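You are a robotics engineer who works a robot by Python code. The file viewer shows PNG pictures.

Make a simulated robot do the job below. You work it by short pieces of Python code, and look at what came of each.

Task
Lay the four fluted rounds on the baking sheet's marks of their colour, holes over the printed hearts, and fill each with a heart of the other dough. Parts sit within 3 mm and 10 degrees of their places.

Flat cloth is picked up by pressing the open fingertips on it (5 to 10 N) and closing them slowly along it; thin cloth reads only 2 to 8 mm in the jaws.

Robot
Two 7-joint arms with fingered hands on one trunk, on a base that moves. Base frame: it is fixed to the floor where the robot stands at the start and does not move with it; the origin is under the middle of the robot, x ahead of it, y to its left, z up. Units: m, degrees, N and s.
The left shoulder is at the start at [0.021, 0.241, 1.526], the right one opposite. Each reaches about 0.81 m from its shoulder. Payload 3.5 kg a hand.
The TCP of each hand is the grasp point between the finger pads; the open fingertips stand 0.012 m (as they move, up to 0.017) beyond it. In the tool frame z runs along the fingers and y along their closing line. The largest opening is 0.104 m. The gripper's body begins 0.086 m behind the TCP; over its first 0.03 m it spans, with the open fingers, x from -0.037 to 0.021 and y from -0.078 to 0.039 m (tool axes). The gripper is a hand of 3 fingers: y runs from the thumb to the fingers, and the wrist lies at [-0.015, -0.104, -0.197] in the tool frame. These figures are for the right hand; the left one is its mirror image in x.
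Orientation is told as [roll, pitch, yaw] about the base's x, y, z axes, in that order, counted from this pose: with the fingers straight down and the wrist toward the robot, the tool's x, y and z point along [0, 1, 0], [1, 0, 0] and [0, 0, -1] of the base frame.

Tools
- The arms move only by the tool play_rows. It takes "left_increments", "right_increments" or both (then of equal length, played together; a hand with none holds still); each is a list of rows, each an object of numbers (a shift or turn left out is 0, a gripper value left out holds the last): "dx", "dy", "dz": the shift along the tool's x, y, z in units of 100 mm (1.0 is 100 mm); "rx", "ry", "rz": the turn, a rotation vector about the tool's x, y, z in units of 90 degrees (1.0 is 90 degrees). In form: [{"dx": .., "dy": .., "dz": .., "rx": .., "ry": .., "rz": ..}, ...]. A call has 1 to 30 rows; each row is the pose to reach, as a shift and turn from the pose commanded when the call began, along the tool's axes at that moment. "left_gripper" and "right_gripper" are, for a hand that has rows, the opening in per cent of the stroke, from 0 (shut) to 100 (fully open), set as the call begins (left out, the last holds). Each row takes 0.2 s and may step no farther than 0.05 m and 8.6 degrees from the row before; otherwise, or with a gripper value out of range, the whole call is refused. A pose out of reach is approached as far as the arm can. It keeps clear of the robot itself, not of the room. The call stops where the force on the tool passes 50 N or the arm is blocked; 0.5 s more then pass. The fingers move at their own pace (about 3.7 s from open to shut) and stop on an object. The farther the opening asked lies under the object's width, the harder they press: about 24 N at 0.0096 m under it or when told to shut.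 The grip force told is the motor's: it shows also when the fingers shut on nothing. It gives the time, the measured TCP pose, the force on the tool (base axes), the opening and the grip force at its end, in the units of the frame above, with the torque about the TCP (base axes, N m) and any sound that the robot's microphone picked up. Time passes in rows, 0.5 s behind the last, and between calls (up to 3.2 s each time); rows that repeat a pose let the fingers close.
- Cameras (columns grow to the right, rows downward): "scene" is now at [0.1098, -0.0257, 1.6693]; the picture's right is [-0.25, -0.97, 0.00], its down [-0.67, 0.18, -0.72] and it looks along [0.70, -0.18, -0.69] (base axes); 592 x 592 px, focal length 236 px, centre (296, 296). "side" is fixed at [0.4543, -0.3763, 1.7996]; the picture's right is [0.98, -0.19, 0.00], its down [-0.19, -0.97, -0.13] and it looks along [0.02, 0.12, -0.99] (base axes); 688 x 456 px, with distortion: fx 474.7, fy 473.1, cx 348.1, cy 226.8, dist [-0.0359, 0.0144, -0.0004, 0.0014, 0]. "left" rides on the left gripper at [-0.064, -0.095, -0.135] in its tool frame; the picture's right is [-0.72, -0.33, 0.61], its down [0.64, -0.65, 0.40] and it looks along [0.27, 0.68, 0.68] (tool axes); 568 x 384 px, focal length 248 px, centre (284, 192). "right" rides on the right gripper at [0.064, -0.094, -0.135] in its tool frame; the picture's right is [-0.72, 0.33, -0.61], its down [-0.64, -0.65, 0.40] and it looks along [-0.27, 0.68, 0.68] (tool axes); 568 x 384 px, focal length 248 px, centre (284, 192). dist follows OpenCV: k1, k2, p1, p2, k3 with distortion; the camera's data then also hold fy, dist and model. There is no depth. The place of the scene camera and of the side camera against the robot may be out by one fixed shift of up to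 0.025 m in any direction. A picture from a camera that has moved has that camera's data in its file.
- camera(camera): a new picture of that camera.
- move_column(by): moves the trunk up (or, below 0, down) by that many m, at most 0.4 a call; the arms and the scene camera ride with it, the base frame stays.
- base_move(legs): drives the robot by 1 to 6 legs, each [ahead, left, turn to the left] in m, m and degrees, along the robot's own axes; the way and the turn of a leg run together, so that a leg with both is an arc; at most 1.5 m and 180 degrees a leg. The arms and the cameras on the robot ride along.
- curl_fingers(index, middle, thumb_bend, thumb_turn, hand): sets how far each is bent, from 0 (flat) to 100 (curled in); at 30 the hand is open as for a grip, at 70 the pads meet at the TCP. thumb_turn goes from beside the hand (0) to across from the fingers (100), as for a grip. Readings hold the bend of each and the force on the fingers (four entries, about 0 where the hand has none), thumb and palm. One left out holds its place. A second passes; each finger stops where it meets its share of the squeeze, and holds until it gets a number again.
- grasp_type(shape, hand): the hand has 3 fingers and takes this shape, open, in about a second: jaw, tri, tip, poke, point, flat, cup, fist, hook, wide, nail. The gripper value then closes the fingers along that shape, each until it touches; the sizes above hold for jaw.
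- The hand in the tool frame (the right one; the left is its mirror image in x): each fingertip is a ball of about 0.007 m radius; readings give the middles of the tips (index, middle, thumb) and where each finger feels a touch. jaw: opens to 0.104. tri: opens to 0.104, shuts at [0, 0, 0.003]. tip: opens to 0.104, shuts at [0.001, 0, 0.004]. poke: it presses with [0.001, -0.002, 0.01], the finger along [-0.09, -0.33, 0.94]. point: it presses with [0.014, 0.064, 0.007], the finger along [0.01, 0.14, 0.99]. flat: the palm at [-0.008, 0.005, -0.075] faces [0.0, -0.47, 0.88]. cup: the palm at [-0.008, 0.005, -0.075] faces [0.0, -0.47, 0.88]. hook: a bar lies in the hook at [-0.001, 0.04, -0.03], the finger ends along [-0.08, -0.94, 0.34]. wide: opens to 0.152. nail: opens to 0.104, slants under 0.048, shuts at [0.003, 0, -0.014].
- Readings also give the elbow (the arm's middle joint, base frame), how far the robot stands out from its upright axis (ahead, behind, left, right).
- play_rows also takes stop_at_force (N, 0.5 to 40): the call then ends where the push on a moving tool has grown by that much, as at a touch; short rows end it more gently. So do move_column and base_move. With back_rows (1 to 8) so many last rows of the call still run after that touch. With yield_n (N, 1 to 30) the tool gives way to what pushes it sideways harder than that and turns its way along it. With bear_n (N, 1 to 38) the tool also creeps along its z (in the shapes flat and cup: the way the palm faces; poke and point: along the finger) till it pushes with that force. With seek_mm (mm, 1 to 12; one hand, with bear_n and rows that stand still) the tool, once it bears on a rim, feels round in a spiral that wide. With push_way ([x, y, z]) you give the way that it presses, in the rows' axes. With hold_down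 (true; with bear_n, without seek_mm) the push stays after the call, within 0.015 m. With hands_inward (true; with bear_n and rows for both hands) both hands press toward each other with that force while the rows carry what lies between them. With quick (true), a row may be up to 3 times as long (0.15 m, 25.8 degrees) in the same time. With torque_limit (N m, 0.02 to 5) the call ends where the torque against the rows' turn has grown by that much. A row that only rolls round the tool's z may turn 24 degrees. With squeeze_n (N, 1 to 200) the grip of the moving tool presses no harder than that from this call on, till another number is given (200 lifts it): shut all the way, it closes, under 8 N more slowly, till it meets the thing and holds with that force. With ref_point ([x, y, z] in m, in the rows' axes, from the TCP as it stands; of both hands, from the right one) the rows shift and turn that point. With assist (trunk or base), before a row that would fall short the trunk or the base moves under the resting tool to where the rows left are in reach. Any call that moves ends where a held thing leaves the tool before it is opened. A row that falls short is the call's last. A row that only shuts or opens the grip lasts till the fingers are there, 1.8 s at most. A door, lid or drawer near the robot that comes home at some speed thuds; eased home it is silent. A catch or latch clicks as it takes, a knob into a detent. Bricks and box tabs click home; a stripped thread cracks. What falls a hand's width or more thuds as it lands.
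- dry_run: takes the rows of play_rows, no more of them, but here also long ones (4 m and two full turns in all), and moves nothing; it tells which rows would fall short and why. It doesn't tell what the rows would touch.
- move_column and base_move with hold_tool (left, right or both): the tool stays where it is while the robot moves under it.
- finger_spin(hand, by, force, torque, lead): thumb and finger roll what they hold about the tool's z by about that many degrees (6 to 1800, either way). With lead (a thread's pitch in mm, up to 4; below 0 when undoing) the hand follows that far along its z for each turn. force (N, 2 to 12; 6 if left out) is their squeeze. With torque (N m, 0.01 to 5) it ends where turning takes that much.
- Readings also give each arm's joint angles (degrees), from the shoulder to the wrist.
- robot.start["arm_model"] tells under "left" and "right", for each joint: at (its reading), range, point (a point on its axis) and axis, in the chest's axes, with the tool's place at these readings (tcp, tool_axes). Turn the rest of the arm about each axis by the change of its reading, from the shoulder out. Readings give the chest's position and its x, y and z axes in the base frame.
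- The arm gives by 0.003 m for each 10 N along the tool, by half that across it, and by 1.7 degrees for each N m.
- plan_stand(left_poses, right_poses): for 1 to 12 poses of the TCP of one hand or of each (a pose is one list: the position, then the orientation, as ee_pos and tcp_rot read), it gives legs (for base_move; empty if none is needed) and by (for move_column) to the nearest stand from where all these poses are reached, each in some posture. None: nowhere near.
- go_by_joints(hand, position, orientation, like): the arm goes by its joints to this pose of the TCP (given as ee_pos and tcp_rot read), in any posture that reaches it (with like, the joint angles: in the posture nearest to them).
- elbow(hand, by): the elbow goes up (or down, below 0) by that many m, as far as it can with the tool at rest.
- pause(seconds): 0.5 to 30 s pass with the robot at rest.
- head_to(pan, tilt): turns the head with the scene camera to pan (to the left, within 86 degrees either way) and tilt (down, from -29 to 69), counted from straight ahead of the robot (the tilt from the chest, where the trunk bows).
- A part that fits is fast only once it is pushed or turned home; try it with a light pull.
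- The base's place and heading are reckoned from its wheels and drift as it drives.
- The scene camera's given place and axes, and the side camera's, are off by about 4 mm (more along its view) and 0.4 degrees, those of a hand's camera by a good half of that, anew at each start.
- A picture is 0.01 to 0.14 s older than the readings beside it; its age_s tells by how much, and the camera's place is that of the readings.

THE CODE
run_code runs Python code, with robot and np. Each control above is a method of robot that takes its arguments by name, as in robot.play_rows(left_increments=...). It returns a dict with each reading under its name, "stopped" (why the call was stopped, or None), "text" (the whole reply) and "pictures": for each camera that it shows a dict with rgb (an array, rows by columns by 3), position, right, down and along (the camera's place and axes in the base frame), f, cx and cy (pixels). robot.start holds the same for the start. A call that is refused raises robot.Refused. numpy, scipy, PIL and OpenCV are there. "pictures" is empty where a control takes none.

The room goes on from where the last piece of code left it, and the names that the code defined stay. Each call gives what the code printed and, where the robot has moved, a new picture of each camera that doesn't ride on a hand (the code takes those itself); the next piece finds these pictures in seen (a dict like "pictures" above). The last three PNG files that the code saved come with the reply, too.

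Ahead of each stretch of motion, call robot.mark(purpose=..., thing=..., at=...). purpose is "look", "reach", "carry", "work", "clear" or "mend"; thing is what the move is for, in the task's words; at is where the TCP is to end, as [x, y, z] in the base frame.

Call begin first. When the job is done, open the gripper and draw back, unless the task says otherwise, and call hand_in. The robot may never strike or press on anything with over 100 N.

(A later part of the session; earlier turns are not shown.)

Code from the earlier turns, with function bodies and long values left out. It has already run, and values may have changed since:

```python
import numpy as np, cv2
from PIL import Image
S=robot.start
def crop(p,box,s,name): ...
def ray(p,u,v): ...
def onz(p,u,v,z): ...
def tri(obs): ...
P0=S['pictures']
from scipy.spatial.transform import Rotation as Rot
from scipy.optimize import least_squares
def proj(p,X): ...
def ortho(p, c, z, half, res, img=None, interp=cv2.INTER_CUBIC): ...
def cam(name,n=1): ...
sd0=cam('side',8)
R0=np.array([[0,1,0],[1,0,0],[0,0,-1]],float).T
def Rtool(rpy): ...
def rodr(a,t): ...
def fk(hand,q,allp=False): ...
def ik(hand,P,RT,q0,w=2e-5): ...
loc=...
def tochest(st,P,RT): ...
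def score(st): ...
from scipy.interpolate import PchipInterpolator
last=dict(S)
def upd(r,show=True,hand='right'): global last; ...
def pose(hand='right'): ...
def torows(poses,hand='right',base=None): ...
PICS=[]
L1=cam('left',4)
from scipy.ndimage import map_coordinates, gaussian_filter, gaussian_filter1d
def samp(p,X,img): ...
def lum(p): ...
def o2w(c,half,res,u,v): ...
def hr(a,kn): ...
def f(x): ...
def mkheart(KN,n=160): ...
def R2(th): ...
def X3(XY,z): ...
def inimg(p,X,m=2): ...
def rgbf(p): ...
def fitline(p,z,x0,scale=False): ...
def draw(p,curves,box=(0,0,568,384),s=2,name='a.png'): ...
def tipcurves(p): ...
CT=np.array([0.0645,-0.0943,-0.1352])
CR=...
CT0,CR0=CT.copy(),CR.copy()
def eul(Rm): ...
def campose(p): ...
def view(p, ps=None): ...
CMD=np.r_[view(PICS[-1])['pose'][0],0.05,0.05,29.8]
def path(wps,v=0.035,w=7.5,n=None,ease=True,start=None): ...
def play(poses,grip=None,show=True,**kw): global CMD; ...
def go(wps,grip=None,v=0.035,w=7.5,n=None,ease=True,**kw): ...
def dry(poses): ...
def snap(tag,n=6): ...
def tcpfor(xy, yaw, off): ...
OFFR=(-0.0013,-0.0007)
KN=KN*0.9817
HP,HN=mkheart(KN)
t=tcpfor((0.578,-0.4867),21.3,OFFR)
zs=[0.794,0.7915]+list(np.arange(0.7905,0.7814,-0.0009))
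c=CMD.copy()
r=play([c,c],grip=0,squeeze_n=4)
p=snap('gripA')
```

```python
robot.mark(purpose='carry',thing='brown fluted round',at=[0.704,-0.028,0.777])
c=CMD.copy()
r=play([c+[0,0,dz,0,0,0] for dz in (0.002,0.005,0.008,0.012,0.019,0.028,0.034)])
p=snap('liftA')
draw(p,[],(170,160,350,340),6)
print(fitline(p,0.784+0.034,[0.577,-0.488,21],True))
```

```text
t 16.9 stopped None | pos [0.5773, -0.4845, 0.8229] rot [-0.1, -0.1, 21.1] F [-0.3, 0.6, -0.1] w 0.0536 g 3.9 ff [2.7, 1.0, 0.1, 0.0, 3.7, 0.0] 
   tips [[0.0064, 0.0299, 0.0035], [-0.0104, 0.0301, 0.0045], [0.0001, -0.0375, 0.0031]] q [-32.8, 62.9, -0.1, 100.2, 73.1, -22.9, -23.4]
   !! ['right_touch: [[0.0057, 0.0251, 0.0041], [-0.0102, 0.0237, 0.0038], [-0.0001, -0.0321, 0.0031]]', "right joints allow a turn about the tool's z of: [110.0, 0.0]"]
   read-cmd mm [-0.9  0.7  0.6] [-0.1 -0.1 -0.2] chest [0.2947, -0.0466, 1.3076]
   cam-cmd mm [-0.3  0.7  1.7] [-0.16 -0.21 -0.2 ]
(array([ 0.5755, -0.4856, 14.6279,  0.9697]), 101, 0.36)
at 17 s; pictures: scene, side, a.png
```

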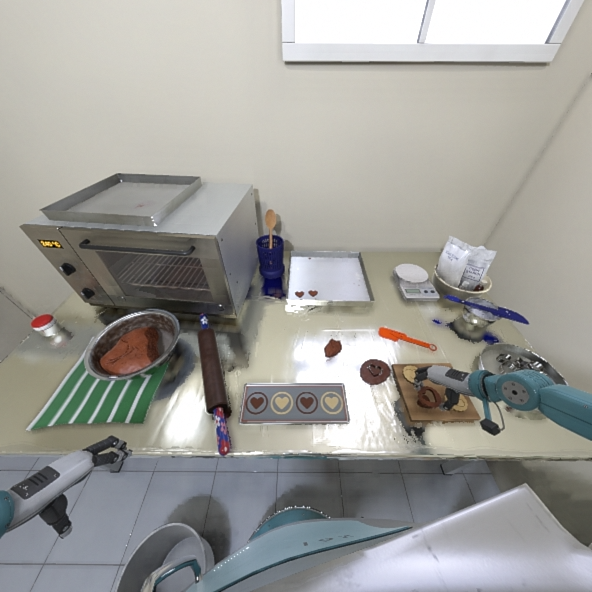

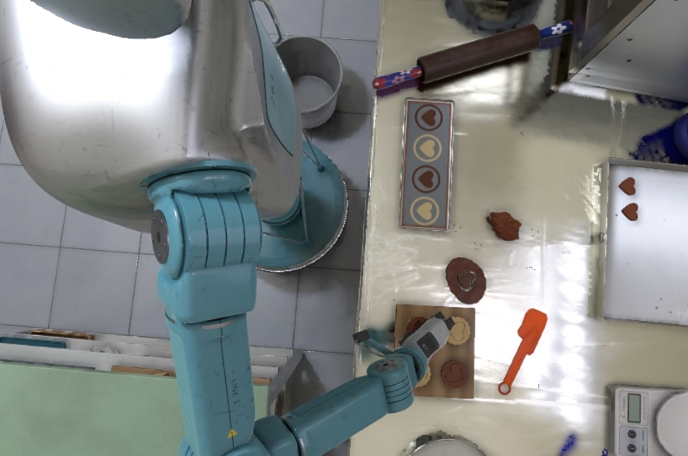

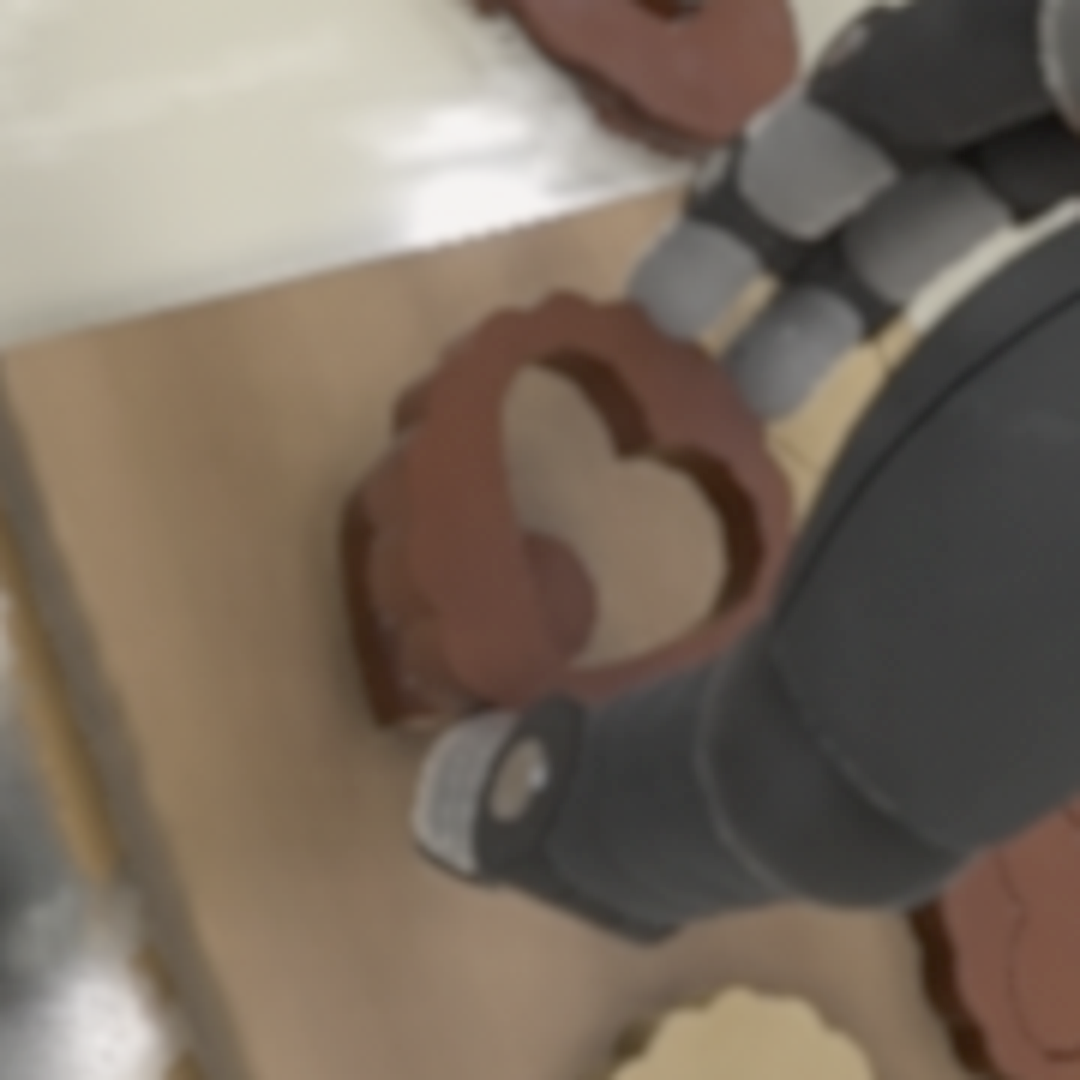

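```python
HANDPOLY=None
def circ(r,n=120):
    a=np.linspace(0,2*np.pi,n,endpoint=False);N=np.c_[np.cos(a),np.sin(a)];return r*N,N
def fitedge(p,z,x0,Pm,Nm,feat,sign,valid=None,scale=False,off=False,rngs=(0.003,0.0015,0.001),mingrad=0.0,ret=False,fixrot=False):
    # sign: +1 where feat rises along the normal, 0 for colour-gradient magnitude
    x=np.r_[x0[:3],1.0,0.0];zz=np.broadcast_to(z,(len(Pm),))
    for rng in rngs:
        Rm=R2(x[2]);N=Nm@Rm.T;P=x[3]*Pm@Rm.T+x[:2]+x[4]*N;t=np.arange(-rng,rng,0.00005)
        XY=P[:,None]+N[:,None]*t[None,:,None];X=np.dstack([XY,np.repeat(zz[:,None],len(t),1)]);I=samp(p,X,feat)
        G=gaussian_filter1d(I,5,axis=1,order=1,mode='nearest')*20
        G=np.linalg.norm(G,axis=2) if G.ndim==3 else G*np.broadcast_to(sign,(len(Pm),))[:,None]
        j=G.argmax(1);ok=inimg(p,X).all(1)&(j>6)&(j<len(t)-7)&(G.max(1)>mingrad)
        Q=P+N*t[j][:,None]
        if valid is not None: ok&=valid(samp(p,np.c_[Q-0.0013*N,zz],rgbf(p)),samp(p,np.c_[Q+0.0013*N,zz],rgbf(p)))
        if ok.sum()<12: return (x,int(ok.sum()),9.) if not ret else (x,0,9.,None,ok)
        def f(y):
            Rm=R2(y[2]);return np.r_[((((y[3]*Pm[ok])@Rm.T+y[:2]-Q[ok])*(Nm[ok]@Rm.T)).sum(1)+y[4])*1000,0 if scale else 1e4*(y[3]-1),0 if off else 1e6*y[4],(100 if fixrot else 1e-3)*(y[2]-x0[2])]
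        s=least_squares(f,x,loss='cauchy',f_scale=max(0.2,rng*200),x_scale=[.001,.001,3,.05,.001]);x=s.x
    res=(x,int(ok.sum()),round(float(np.median(abs(s.fun))),3))
    return res+(proj(p,np.c_[Q,zz]),ok) if ret else res
def warm(p):
    f=rgbf(p);return f[...,0]-f[...,2]
def markvalid(a,b):
    wa,wb=a[:,0]/(a[:,2]+1),b[:,0]/(b[:,2]+1);return (np.maximum(wa,wb)>1.15)&(np.minimum(wa,wb)<1.12)&(np.where(wa<wb,a[:,2],b[:,2])>55)
MK={k:np.array([*loc[k],-14.5])+[-0.002,0,0] for k in('m1','m2','m3','m4')}
L2=cam('left',4)
for nm,q in (('side',sd0),('right',view(PICS[0])),('right2',view(PICS[1])),('left',L1),('left2',L2)):
    for k in MK:
        a=fitedge(q,0.7635,MK[k],HP,HN,warm(q),-1,scale=True,rngs=(.007,.003,.002),mingrad=1)
        if a[1]<100: continue
        b=fitedge(q,0.7635,a[0],*circ(0.0325),warm(q),-1,scale=True,rngs=(.003,.002),mingrad=1);c=fitedge(q,0.7635,a[0],*circ(0.028),warm(q),1,scale=True,rngs=(.003,.002),mingrad=1)
        print(nm,k,a[0][:4],a[1:],b[0][:2],round(b[0][3]*32.5,1),c[0][:2],round(c[0][3]*28,1))
def intool(p,x):
    Rt=Rtool((0,0,p['pose'][1][2]));d=Rt.T@np.r_[x[:2]-p['pose'][0][:2],0];return np.array([d[0],d[1],x[2]-p['pose'][1][2]])
pg=view([q for q in PICS if q['tag']=='gripA'][0]);held=intool(pg,fitline(pg,0.784,[0.577,-0.488,21])[0]);print(held)
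yaw=-14.5-held[2];t=tcpfor(MK['m1'],yaw,held)
PA=path([[0.61,-0.33,0.835,0,0,8],[*(t+[-0.008,-0.03]),0.825,0,0,yaw],[*t,0.80,0,0,yaw]]);dry(PA)
```

```text
side m1 [  0.7063  -0.0336 -14.6276   0.9484] (160, 0.101) [ 0.7063 -0.0336] 0.0 [ 0.7063 -0.0336] 0.0
side m2 [  0.6883  -0.1033 -14.2667   0.9638] (160, 0.134) [ 0.6883 -0.1033] 0.1 [ 0.6883 -0.1033] 0.0
side m3 [  0.6704  -0.173  -14.5468   0.9566] (160, 0.101) [ 0.6704 -0.173 ] 0.0 [ 0.6704 -0.173 ] 0.0
side m4 [  0.6524  -0.2426 -14.8309   0.9679] (160, 0.133) [ 0.6524 -0.2426] 0.0 [ 0.6524 -0.2426] 0.0
right m2 [  0.6859  -0.0996 -13.2532   0.9767] (160, 0.281) [ 0.6859 -0.0996] 0.0 [ 0.6859 -0.0996] 0.0
right m3 [  0.6683  -0.1689 -14.5317   0.9177] (160, 0.33) [ 0.6683 -0.1689] 0.0 [ 0.6683 -0.1689] 0.0
right m4 [  0.6501  -0.2388 -14.1449   0.9878] (160, 0.175) [ 0.6501 -0.2388] 0.0 [ 0.6501 -0.2388] 0.0
right2 m3 [  0.6673  -0.1705 -14.6432   0.9008] (129, 0.308) [ 0.6673 -0.1705] 0.0 [ 0.6673 -0.1705] 0.0
right2 m4 [  0.6492  -0.24   -13.6064   0.9855] (160, 0.183) [ 0.6492 -0.24  ] 0.0 [ 0.6492 -0.24  ] 0.0
left m1 [  0.7033  -0.0279 -14.9589   0.9666] (160, 0.115) [ 0.7033 -0.0279] 0.0 [ 0.7033 -0.0279] 0.0
left m2 [  0.6856  -0.0972 -14.7007   0.97  ] (160, 0.128) [ 0.6856 -0.0972] 0.0 [ 0.6856 -0.0972] 0.0
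left m3 [  0.6676  -0.1664 -14.9342   0.9714] (160, 0.177) [ 0.6676 -0.1664] 0.0 [ 0.6676 -0.1664] 0.0
left m4 [  0.6498  -0.2357 -14.7359   0.9682] (160, 0.118) [ 0.6498 -0.2357] 0.0 [ 0.6498 -0.2357] 0.0
left2 m1 [  0.7018  -0.029  -14.6276   0.9697] (160, 0.114) [ 0.7018 -0.029 ] 0.0 [ 0.7018 -0.029 ] 0.0
left2 m2 [  0.684   -0.0982 -14.8122   0.972 ] (160, 0.091) [ 0.684  -0.0982] 0.0 [ 0.684  -0.0982] 0.0
left2 m3 [  0.666   -0.1675 -13.8622   0.9628] (109, 0.135) [ 0.666  -0.1675] 0.0 [ 0.666  -0.1675] 0.0
[-0.0025 -0.0014  0.4925]
every row is in reach
right fingertips at the last pose, as now bent (base frame): [[0.738, -0.029, 0.797], [0.733, -0.046, 0.797], [0.671, -0.017, 0.798]]
at 17 s; pictures: scene, side
```

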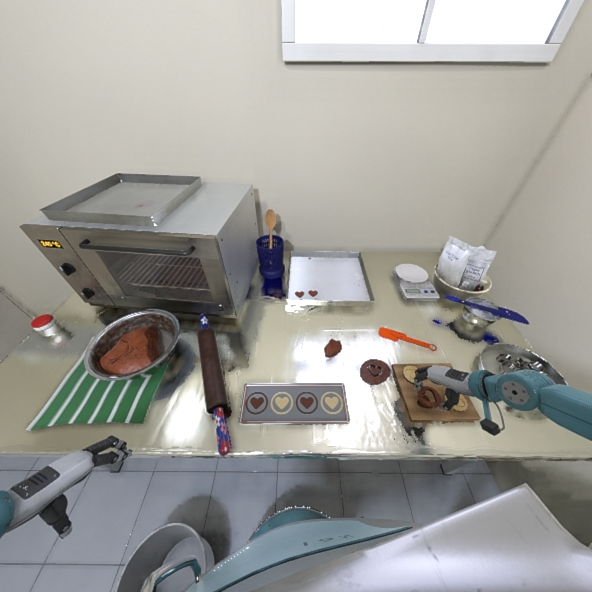

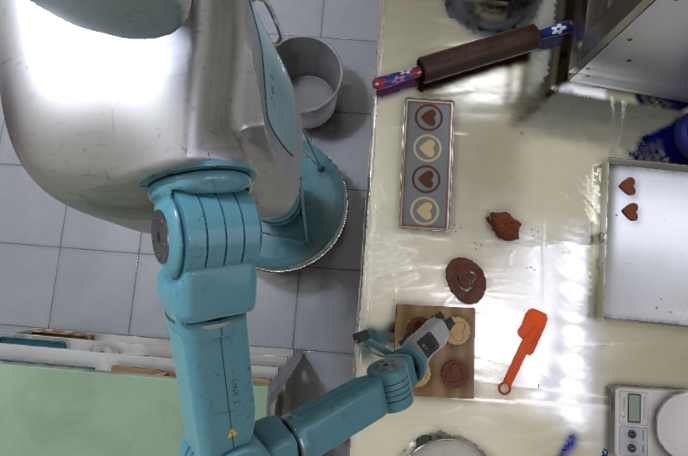

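```python
r=play(PA)
p=snap('overm1')
for k in MK:
    a=fitedge(sd0,0.7635,MK[k],HP,HN,warm(sd0),-1,scale=True,rngs=(.007,.003,.002),mingrad=1)
    b=fitedge(sd0,0.7635,a[0],*circ(0.0325),warm(sd0),-1,scale=True,rngs=(.003,.002),mingrad=1,fixrot=True);c=fitedge(sd0,0.7635,a[0],*circ(0.028),warm(sd0),1,scale=True,rngs=(.003,.002),mingrad=1,fixrot=True)
    print(k,a[0][:2],b[0][:2],round(b[0][3]*32.5,2),c[0][:2],round(c[0][3]*28,2))
def hc(x,z,P=None): return X3((HP if P is None else P)@R2(x[2]).T+x[:2],z)
draw(p,[(hc(MK['m1'],0.7635,circ(0.032)[0]),(0,255,0)),(hc(MK['m1'],0.7635),(0,255,0))],(170,160,350,340),6);draw(p,[],name='b.png')
```

```text
t 20.6 stopped None | pos [0.7076, -0.0263, 0.8015] rot [0.0, -0.1, -14.9] F [-0.5, -0.9, -0.2] w 0.0536 g 3.9 ff [2.7, 0.9, 0.1, 0.1, 3.7, 0.0] 
   tips [[0.0064, 0.0299, 0.0035], [-0.0104, 0.0301, 0.0045], [0.0001, -0.0375, 0.0031]] q [23.7, -5.5, -55.1, 72.5, -21.9, -76.2, 73.5]
   !! ['right_touch: [[0.0053, 0.0255, 0.0038], [-0.0099, 0.0246, 0.004], [-0.001, -0.0314, 0.0026]]', "right joints allow a turn about the tool's z of: [0.0, -130.0]"]
   read-cmd mm [1.3 0.9 1.5] [ 0.  -0.1  0.1] chest [0.2947, -0.0466, 1.3077]
   cam-cmd mm [0.6 0.2 1.9] [ 0.14 -0.17  0.15]
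m1 [ 0.7063 -0.0336] [ 0.7061 -0.0337] 32.52 [ 0.7063 -0.0335] 26.22
m2 [ 0.6883 -0.1033] [ 0.6881 -0.1032] 32.71 [ 0.6883 -0.1033] 26.13
m3 [ 0.6704 -0.173 ] [ 0.6701 -0.1729] 32.58 [ 0.6703 -0.173 ] 26.25
m4 [ 0.6524 -0.2426] [ 0.6522 -0.2425] 32.6 [ 0.6523 -0.2427] 26.22
at 21 s; pictures: scene, side, a.png, b.png
```

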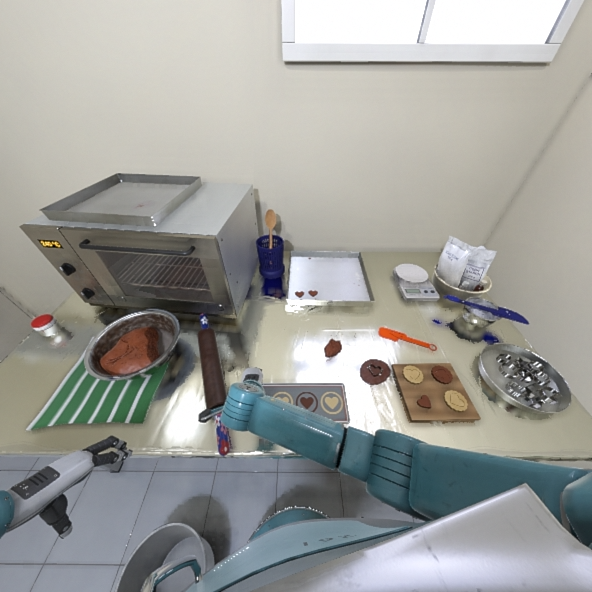

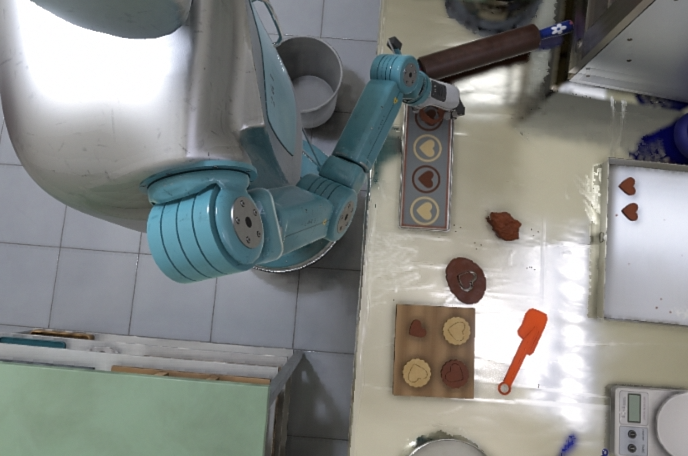

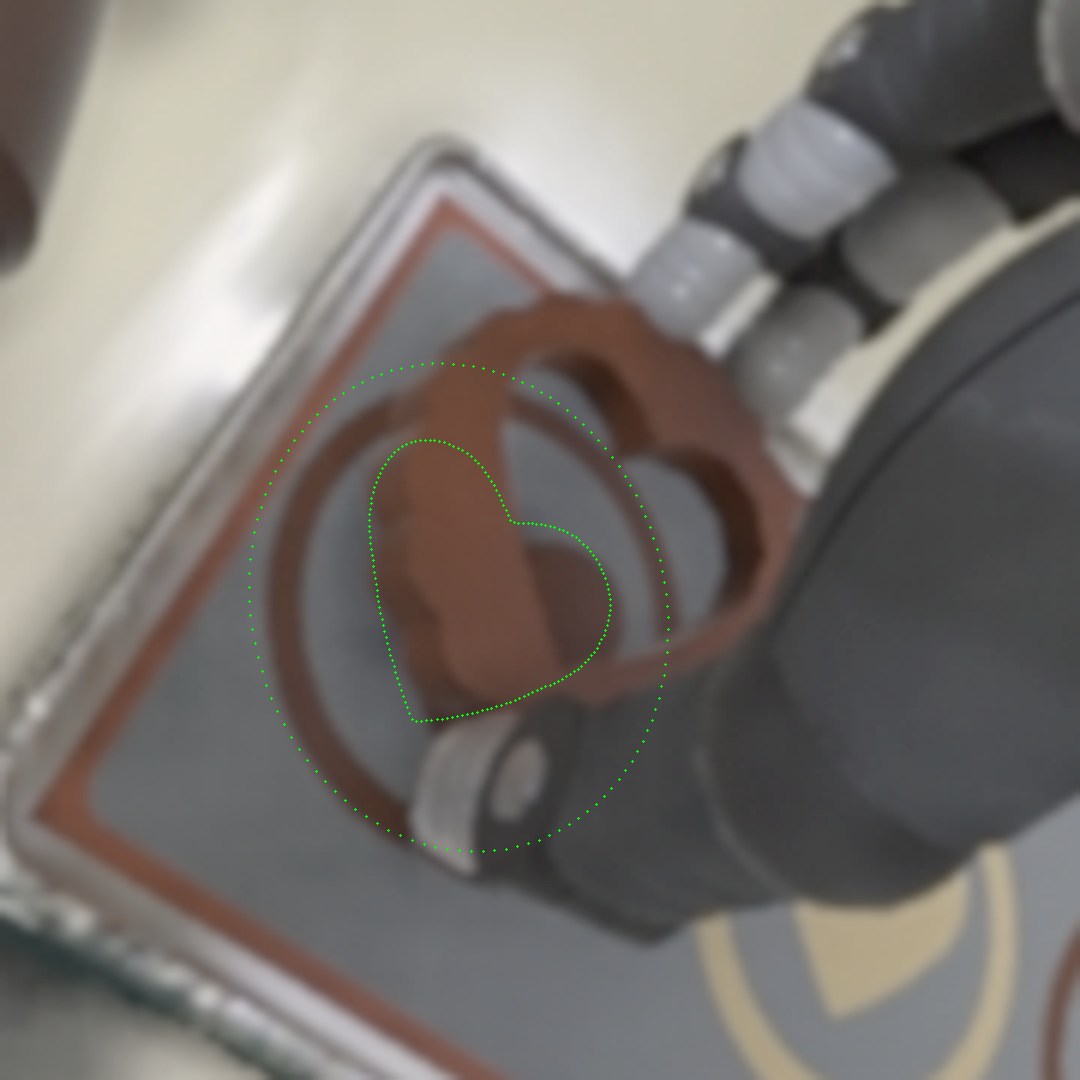

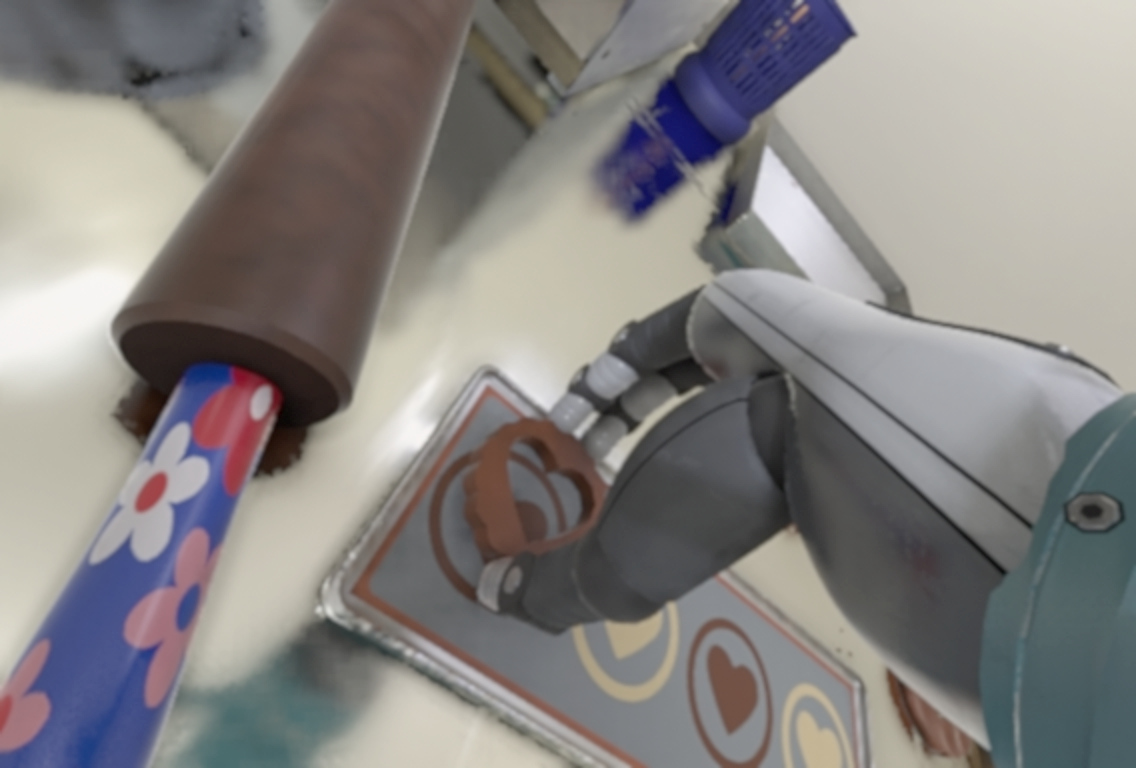

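```python
PITCH=0.072
def pattern(which):
    Ps=[];Ns=[]
    for i in which:
        o=np.array([0,-PITCH*i]);a,b=circ(0.0316,90),circ(0.0272,90)
        Ps+=[a[0]+o,b[0]+o,0.968*HP[::2]+o];Ns+=[a[1],-b[1],HN[::2]]
    return np.concatenate(Ps),np.concatenate(Ns)
def handmask(p,heldr=None):
    m=np.zeros(p['rgb'].shape[:2],np.uint8)
    Rt=Rtool(p['pose'][1]);tp=proj(p,p['pose'][0]+p['tips']@Rt.T)
    poly=np.array([(568,384),(490,384),(488,370),(440,335),(392,270),(360,290),(333,312),(290,315),(275,327),tp[2]+[-6,18],tp[2]+[-17,2],tp[2]+[-10,-17],(288,265),(306,228),(340,197),tp[1]+[5,11],tp[0]+[-12,2],(310,155),(355,130),(568,150)])
    cv2.fillPoly(m,[poly.astype(np.int32)],1)
    if heldr is not None:
        c=circ(heldr)[0]+[-0.002,-0.0015];X=np.r_[X3(c,0.004),X3(c,0.014)]@Rt.T+p['pose'][0]
        cv2.fillPoly(m,[cv2.convexHull(proj(p,X).astype(np.int32))],1)
    return cv2.dilate(m,np.ones((3,3),np.uint8))
def unmasked(p,m,X):
    uv=proj(p,X);ok=inimg(p,X,4);u=np.clip(uv[:,0].astype(int),0,m.shape[1]-1);v=np.clip(uv[:,1].astype(int),0,m.shape[0]-1);return ok&(m[v,u]==0)
def fitmarks(p,z,x0,ref,which,heldr=0.032,scale=False,name=None):
    Pm,Nm=pattern(which);Pm=Pm+[0,PITCH*ref]
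    k=unmasked(p,handmask(p,heldr),hc(x0,z,Pm));Pm,Nm=Pm[k],Nm[k]
    a=fitedge(p,z,x0,Pm,Nm,warm(p),-1,scale=scale,off=True,rngs=(.005,.003,.002),mingrad=2,ret=True)
    if name: draw(p,[(hc(a[0],z,Pm[a[4]]*a[0][3]),(0,255,0))],(130,130,470,384),3,name)
    return a[:3]
for z in (0.762,0.7635,0.765):
    print(z,fitmarks(p,z,MK['m1']+[-0.001,-0.003,0],0,[0,1,2,3],scale=True,name='a.png'),fitmarks(p,z,MK['m1']+[-0.001,-0.003,0],0,[0]))
# held round, hole's top edge
def fithole(p,z,x0,**kw): return fitedge(p,z,x0,HP,HN,np.log(rgbf(p)+8)*100,0,off=True,rngs=(0.0016,0.0012),mingrad=5,**kw)
def toworld(p,h):
    return np.r_[p['pose'][0][:2]+(Rtool((0,0,p['pose'][1][2]))@np.r_[h[:2],0])[:2],h[2]+p['pose'][1][2]]
for q in (view([q for q in PICS if q['tag']=='liftA'][0]),p):
    z=q['pose'][0][2]-0.0042;a=fithole(q,z,toworld(q,held),ret=True);print(intool(q,a[0]),a[0][4],a[1:3])
draw(p,[(hc(a[0],z),(0,255,0)),(hc(a[0],z-0.008),(255,255,0))],(230,200,320,290),11,'b.png')
```

```text
0.762 (array([  0.7034,  -0.0327, -14.4618,   1.016 ,   0.0002]), 526, 0.287) (array([  0.703 ,  -0.0324, -19.6287,   1.    ,   0.    ]), 46, 0.059)
0.7635 (array([  0.7028,  -0.0319, -14.4643,   1.0071,   0.0002]), 522, 0.287) (array([  0.7025,  -0.0319, -14.5005,   1.    ,  -0.    ]), 44, 0.098)
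0.765 (array([  0.7022,  -0.0311, -14.4602,   0.9985,   0.0002]), 519, 0.28) (array([  0.702 ,  -0.0313, -14.4996,   1.    ,  -0.0001]), 40, 0.095)
[-0.0023 -0.0017  0.1156] 0.0002163489102680836 (156, 0.23)
[-0.0023 -0.0017  0.4433] 0.00016927339835999975 (159, 0.29)
at 21 s; pictures: a.png, b.png
```

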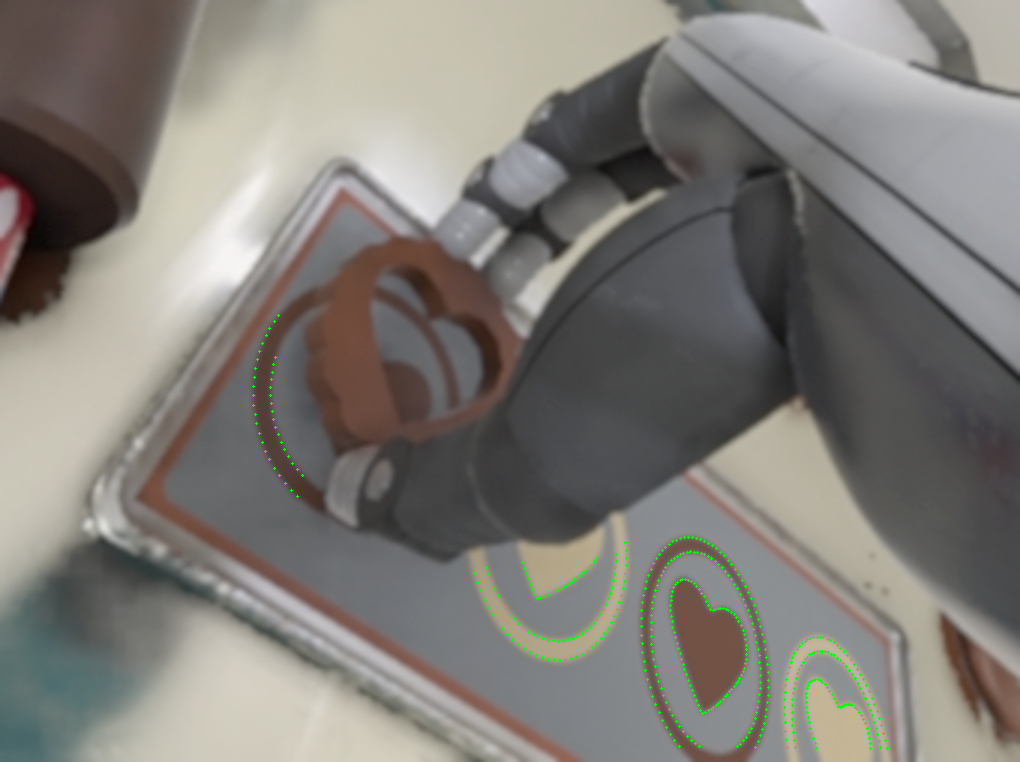

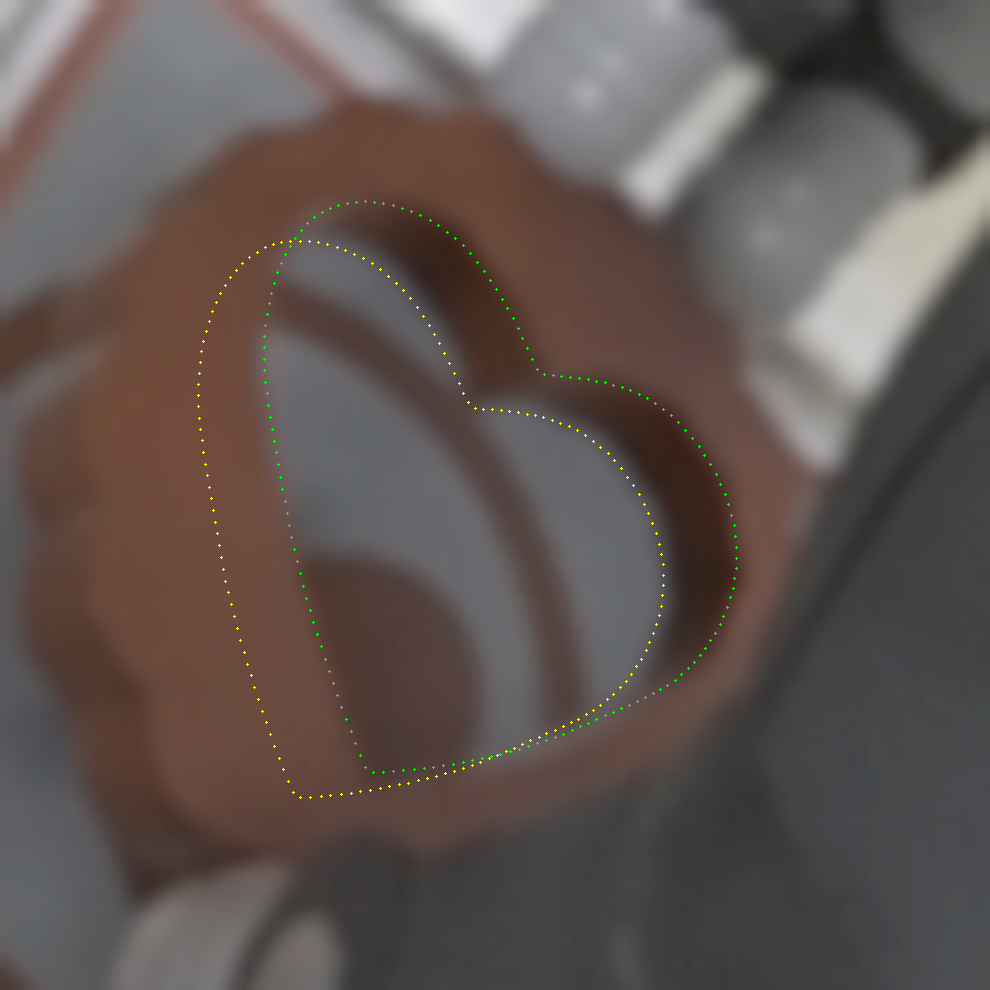

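```python
ZS=0.7645
def setmarks(x,ref):
    for i,k in enumerate(('m1','m2','m3','m4')): MK[k]=np.r_[x[:2]+R2(x[2])@[0,-PITCH*(i-ref)],x[2]]
m=fitmarks(p,ZS,MK['m1']+[-0.001,-0.003,0],0,[0,1,2])[0];print(m);setmarks(m,0)
held=np.array([-0.0024,-0.0016,0.4])
def rebase(p): # take the commanded pose to be the pose of this picture
    global CMD
    CMD[:3]=p['pose'][0];CMD[5]=p['pose'][1][2]
def lower(xy,yaw,zc,F=2.0,pre=0.0025,over=0.003,step=0.0008,**kw):
    global CMD
    z0=CMD[2];P=list(path([[*xy,max(zc+pre+0.002,(z0+zc+pre)/2),0,0,yaw],[*xy,zc+pre,0,0,yaw]],v=0.006,ease=False))
    P+=[np.array([*xy,z,0,0,yaw]) for z in np.arange(zc+pre-step,zc-over,-step)]
    r=play(P,stop_at_force=F,**kw)
    if r['stopped']: CMD[2]=pose()[0][2]
    return r
rebase(p)
yaw=m[2]-held[2];t=tcpfor(m,yaw,held);print(t-CMD[:2],yaw)
r=lower(t,yaw,0.7767)
p=snap('downm1')
m=fitmarks(p,ZS,MK['m1'],0,[0,1,2],scale=True);print(m,toworld(p,held),fithole(p,p['pose'][0][2]-0.0042,toworld(p,held)))
draw(p,[],(170,160,350,340),6)
```

```text
[  0.7023  -0.0315 -14.4673   1.       0.0001]
[-0.0028 -0.0029] -14.867314415602902
t 23.1 stopped stopped in row 10 (right hand): the force on the tool changed by as much as was asked; the commanded pose now lies on the row's line, as far along as the tool got | pos [0.704, -0.0311, 0.7764] rot [0.1, -0.1, -14.9] F [-0.4, 0.3, 0.6] w 0.0536 g 4.2 ff [2.6, 1.4, 0.0, 0.0, 3.9, 0.0] 
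   tips [[0.0064, 0.0299, 0.0035], [-0.0104, 0.0301, 0.0045], [0.0001, -0.0375, 0.0031]] q [30.8, -1.7, -68.4, 67.5, -12.5, -74.4, 85.1]
   !! ['right_touch: [[0.0053, 0.0248, 0.0045], [-0.0103, 0.0246, 0.0043], [-0.0001, -0.0334, 0.0041]]', "right joints allow a turn about the tool's z of: [10.0, -80.0]", "stopped in row 10 (right hand): the force on the tool changed by as much as was asked; the commanded pose now lies on the row's line, as far along as the tool got"]
   read-cmd mm [-0.4 -1.5  2. ] [ 0.1 -0.1 -0. ] chest [0.2945, -0.0466, 1.3081]
   cam-cmd mm [ 0.  -1.4  0.5] [ 0.09 -0.19  0.11]
(array([  0.7021,  -0.0316, -14.5603,   1.0054,   0.0001]), 343, 0.25) [  0.7021  -0.033  -14.4294] (array([  0.7019,  -0.033 , -14.8489,   1.    ,  -0.0001]), 154, 0.145)
at 23 s; pictures: scene, side, a.png
```

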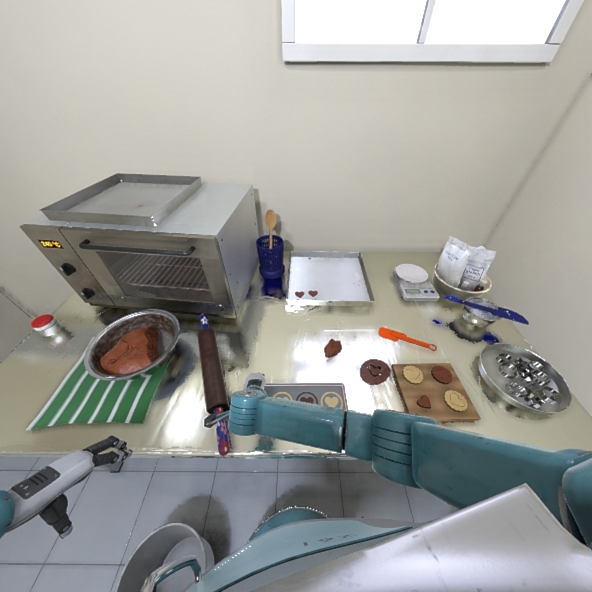

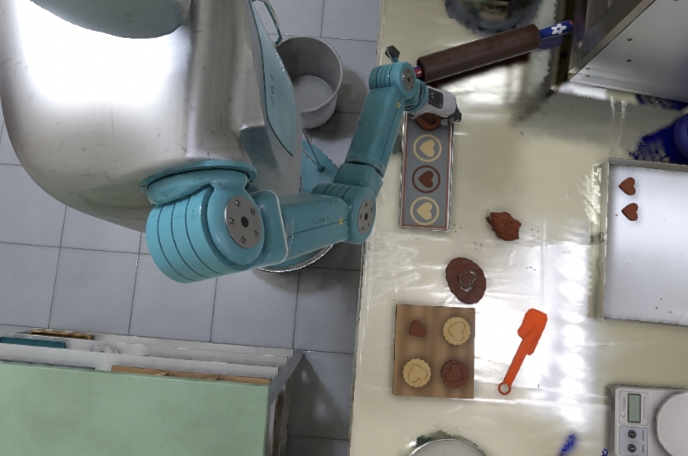

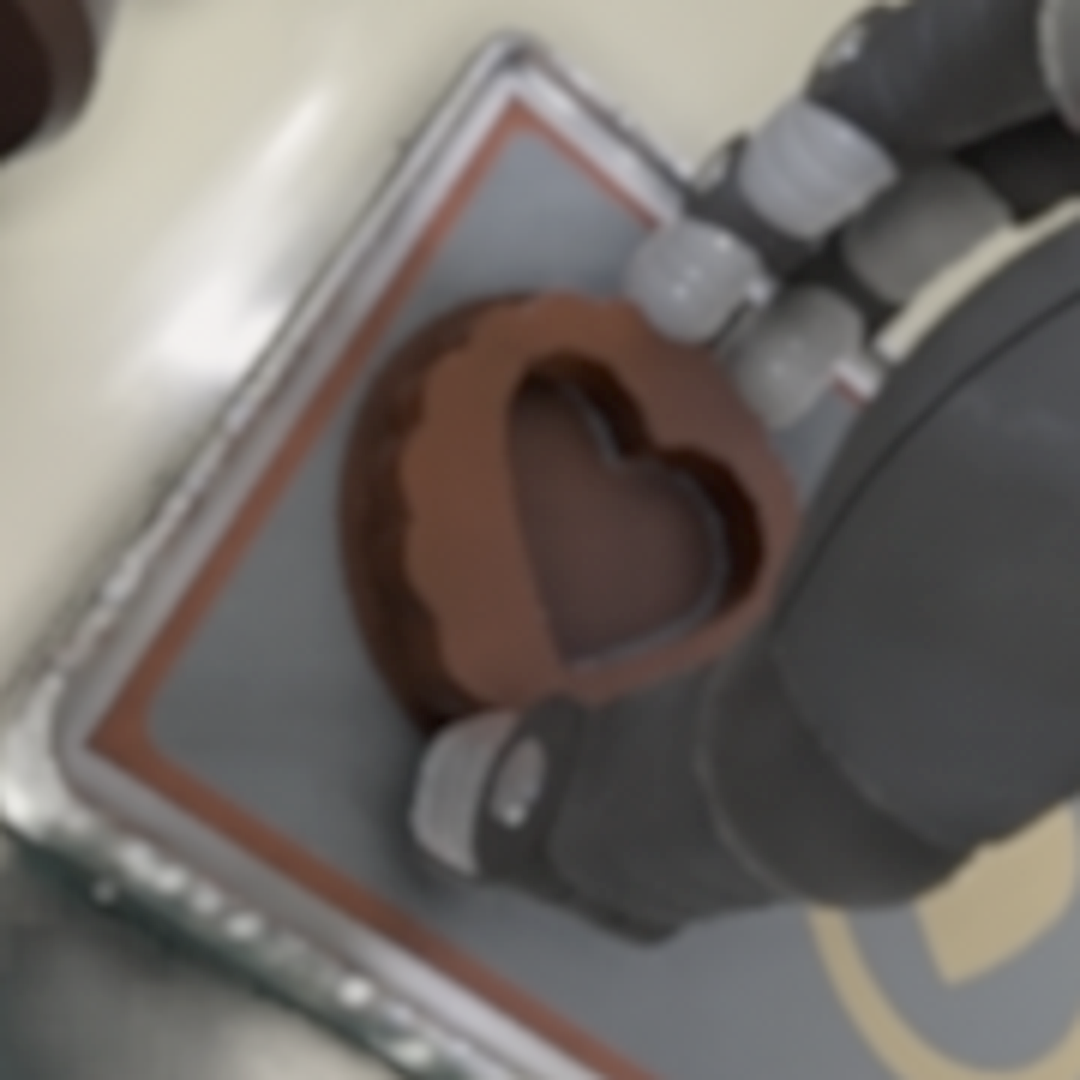

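```python
r=play([CMD+[0,0.0015,0.0002,0,0,0]])
p=snap('downm1b')
m=fitmarks(p,p['pose'][0][2]-0.012,MK['m1'],0,[0,1,2],scale=True);print(m,toworld(p,held),fithole(p,p['pose'][0][2]-0.0042,toworld(p,held)))
draw(p,[],(170,160,350,340),6)
```

```text
t 23.8 stopped None | pos [0.7032, -0.0277, 0.7755] rot [0.1, 0.0, -15.1] F [0.5, 0.9, 0.8] w 0.0536 g 3.6 ff [2.5, 1.8, 0.0, 0.0, 3.9, 0.0] 
   tips [[0.0064, 0.0299, 0.0035], [-0.0104, 0.0301, 0.0045], [0.0001, -0.0375, 0.0031]] q [31.7, -1.8, -70.0, 67.0, -11.3, -74.8, 86.6]
   !! ['right_touch: [[0.0056, 0.025, 0.0035], [-0.0087, 0.0247, 0.005], [-0.0013, -0.0324, 0.004]]', "right joints allow a turn about the tool's z of: [20.0, -80.0]"]
   read-cmd mm [-1.2  0.4 -1.1] [ 0.1  0.  -0.2] chest [0.2948, -0.0478, 1.3072]
   cam-cmd mm [-1.   0.2  0.3] [ 0.21 -0.02 -0.35]
(array([  0.7018,  -0.0299, -14.5342,   1.0026,   0.0002]), 356, 0.249) [  0.7011  -0.0297 -14.7587] (array([  0.701 ,  -0.0297, -15.2028,   1.    ,  -0.0001]), 157, 0.144)
at 24 s; pictures: scene, side, a.png
```

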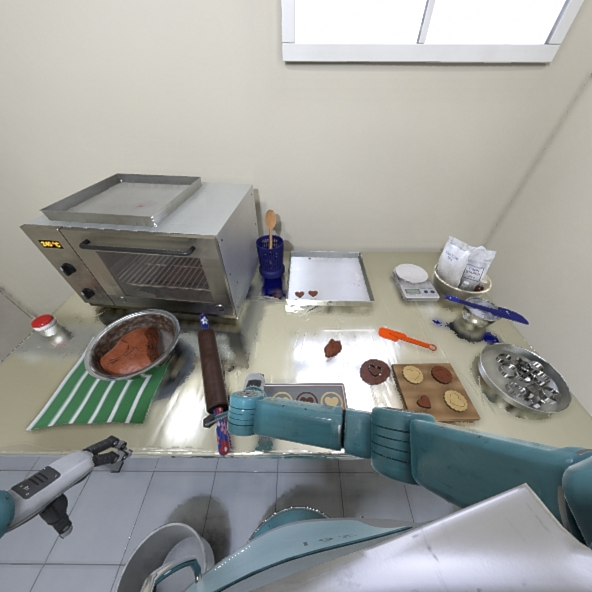

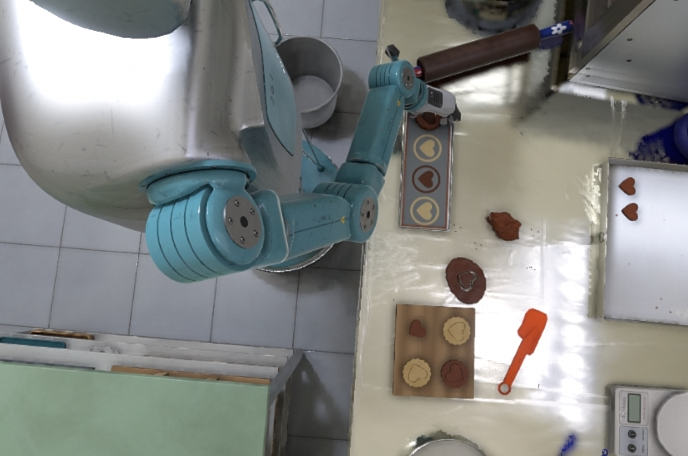

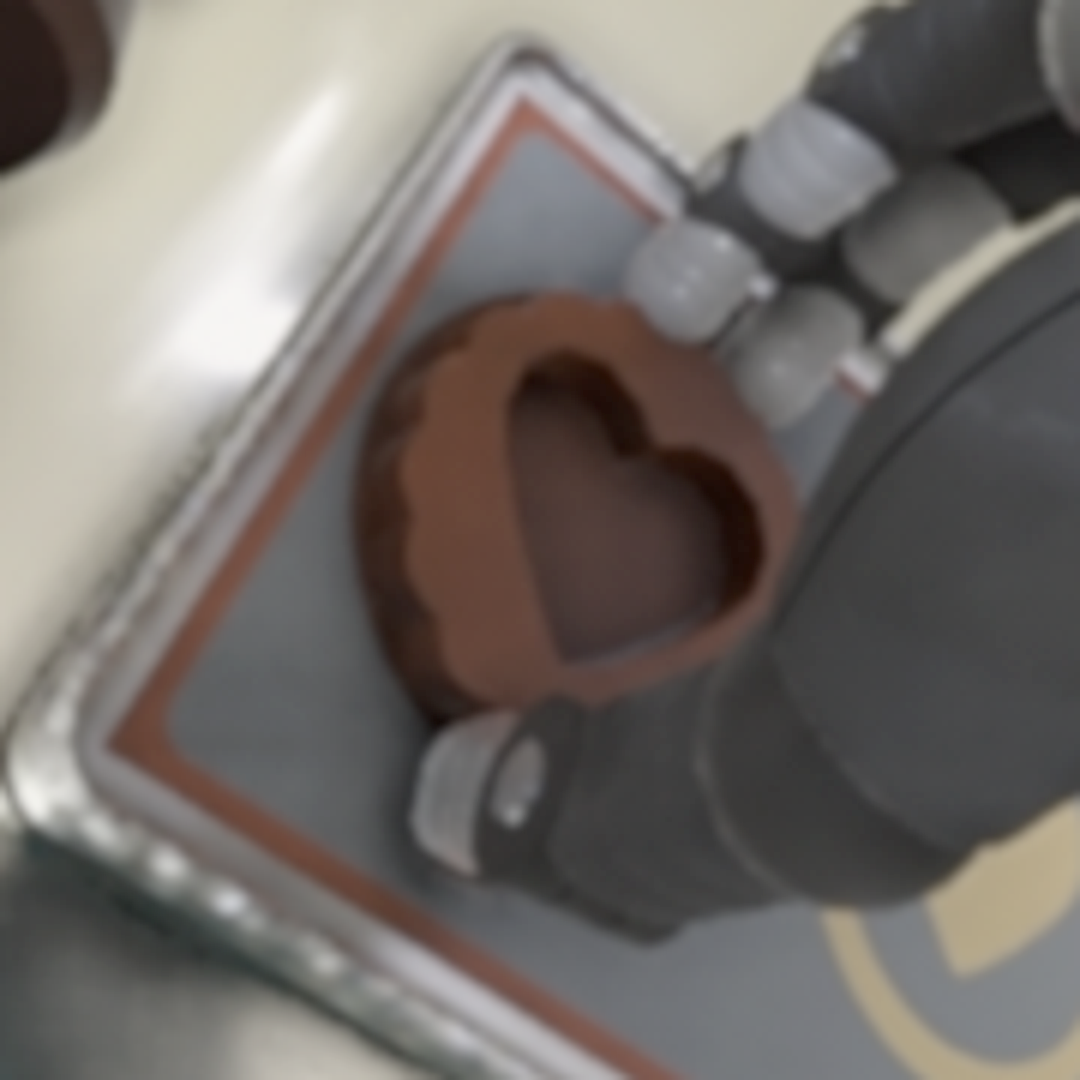

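```python
D=np.array([0.6372,-0.5922]);m3=MK['m3'][:2]
for y1,y2 in ((68.5,-82),(91,-59.5),(46,-104.5),(-89,120.5),(-111.5,98)):
    print(y1,y2)
    dry([CMD+[0,0,0.04,0,0,0],[*D,0.82,0,0,y1],[*D,0.788,0,0,y1],[*D,0.82,0,0,y1],[0.64,-0.38,0.83,0,0,(y1+y2)/2],[*m3,0.81,0,0,y2],[*m3,0.776,0,0,y2]])
```

```text
68.5 -82
right hand would fall short: row 3 (row 3: the arm is stretched; short by 0.025 m and 0.0 degrees; another posture of the arm reaches the last pose; with assist the robot looks for a place from which the rows are in reach)
right fingertips at the last pose, as now bent (base frame): [[0.676, -0.2, 0.771], [0.659, -0.202, 0.771], [0.661, -0.134, 0.772]]
91 -59.5
right hand would fall short: row 2, 3, 4 (row 2: the arm is stretched; short by 0.029 m and 5.0 degrees; another posture of the arm reaches the last pose; with assist the robot looks for a place from which the rows are in reach)
right fingertips at the last pose, as now bent (base frame): [[0.686, -0.194, 0.771], [0.671, -0.203, 0.771], [0.647, -0.138, 0.772]]
46 -104.5
every row is in reach
right fingertips at the last pose, as now bent (base frame): [[0.664, -0.202, 0.771], [0.647, -0.197, 0.771], [0.675, -0.134, 0.772]]
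-89 120.5
every row is in reach
right fingertips at the last pose, as now bent (base frame): [[0.645, -0.148, 0.771], [0.66, -0.14, 0.771], [0.685, -0.204, 0.772]]
-111.5 98
every row is in reach
right fingertips at the last pose, as now bent (base frame): [[0.656, -0.142, 0.771], [0.673, -0.14, 0.771], [0.671, -0.209, 0.772]]
at 24 s; pictures: scene, side
```

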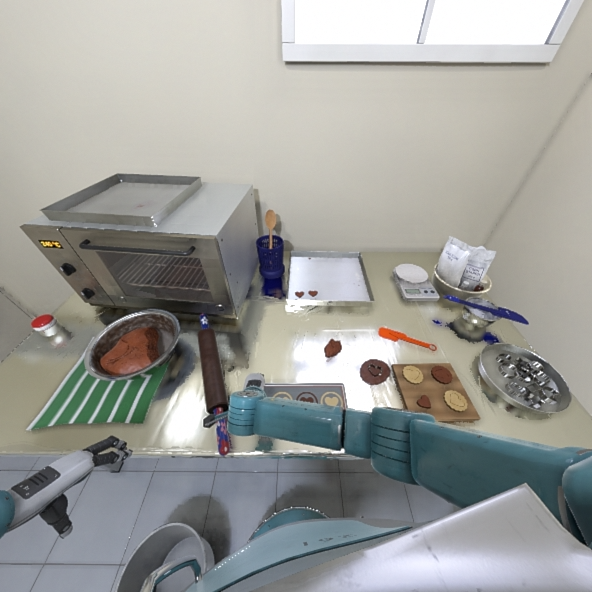

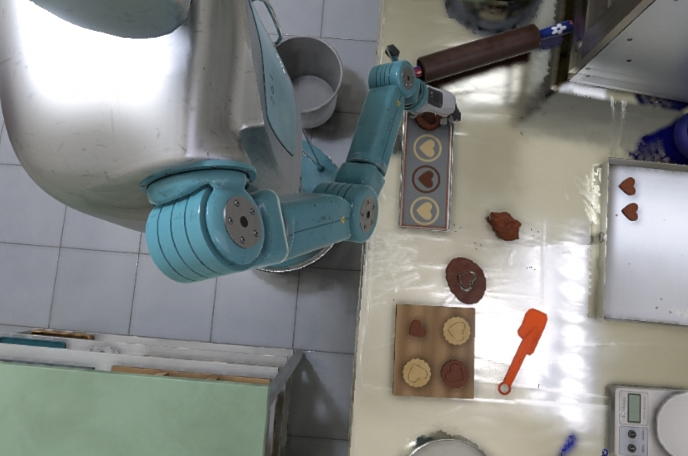

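```python
OFFR=(-0.002,-0.0016)
def release(thing,grip):
    robot.mark(purpose='clear',thing=thing,at=[float(CMD[0]),float(CMD[1]),float(CMD[2]+0.03)])
    return play([CMD.copy()],grip=grip)
r=release('brown fluted round',64)
p=snap('relm1');draw(p,[],(170,160,350,340),6,'b.png')
print(fitmarks(p,p['pose'][0][2]-0.012,MK['m1'],0,[0,1,2],scale=True),fithole(p,p['pose'][0][2]-0.0042,toworld(p,held)))
if last['right_gripper_width']>0.062:
    t=tcpfor(D,46,OFFR)
    robot.mark(purpose='reach',thing='brown fluted round',at=[*map(float,t),0.788])
    r=go([CMD+[0,0,0.02,0,0,0],CMD+[-0.012,-0.06,0.06,0,0,5],[t[0],t[1]+0.04,0.835,0,0,42],[*t,0.803,0,0,46]],grip=70)
    p=snap('atD');print(fitline(p,0.784,[*D,136],True))
    draw(p,[],(170,160,350,340),6)
    s2=cam('side',4);Image.fromarray(ortho(s2,(0.68,-0.137),0.7635,(0.1,0.18),0.0003)).save('c.png')
```

```text
t 25.1 stopped None | pos [0.7036, -0.0277, 0.7757] rot [0.2, 0.0, -15.3] F [0.6, -0.7, -0.1] w 0.0666 g 0.1 ff [0.1, 0.2, 0.0, 0.0, 0.0, 0.0] 
   tips [[0.0057, 0.0397, 0.0041], [-0.0109, 0.0395, 0.0034], [0.0014, -0.0417, 0.0034]] q [31.7, -1.8, -69.9, 66.9, -11.4, -74.8, 86.6]
   !! ['left_mean force: [0.0, -0.01, -0.02]', 'right_mean force: [-0.12, 0.18, 0.4]', "right joints allow a turn about the tool's z of: [20.0, -80.0]"]
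   read-cmd mm [-0.8  0.4 -0.9] [ 0.2  0.  -0.4] chest [0.2949, -0.0478, 1.3072]
   cam-cmd mm [-0.6  0.2  0.4] [ 0.22 -0.07 -0.37]
(array([  0.7015,  -0.0298, -14.5572,   0.9998,   0.0001]), 356, 0.243) (array([  0.7013,  -0.0298, -15.4127,   1.    ,  -0.0002]), 160, 0.144)
t 30.2 stopped None | pos [0.6347, -0.5903, 0.8033] rot [0.1, 0.0, 45.9] F [-0.3, -0.5, -0.2] w 0.072 g 0.0 ff [0.0, 0.1, 0.0, 0.0, 0.0, 0.0] 
   tips [[0.0064, 0.0432, 0.0038], [-0.011, 0.0435, 0.004], [0.0002, -0.0441, 0.0028]] q [26.4, 63.0, -54.0, 44.5, 138.4, -52.4, -103.8]
   !! ["right joints allow a turn about the tool's z of: [40.0, -10.0]"]
   read-cmd mm [-2.2 -0.6  0.3] [ 0.1  0.  -0.1] chest [0.295, -0.0479, 1.3068]
   cam-cmd mm [-2.  -0.9  1.4] [ 0.14 -0.12 -0.08]
(array([  0.6374,  -0.5921, 136.3415,   1.    ]), 160, 0.099)
at 30 s; pictures: scene, side, b.png, a.png, c.png
```

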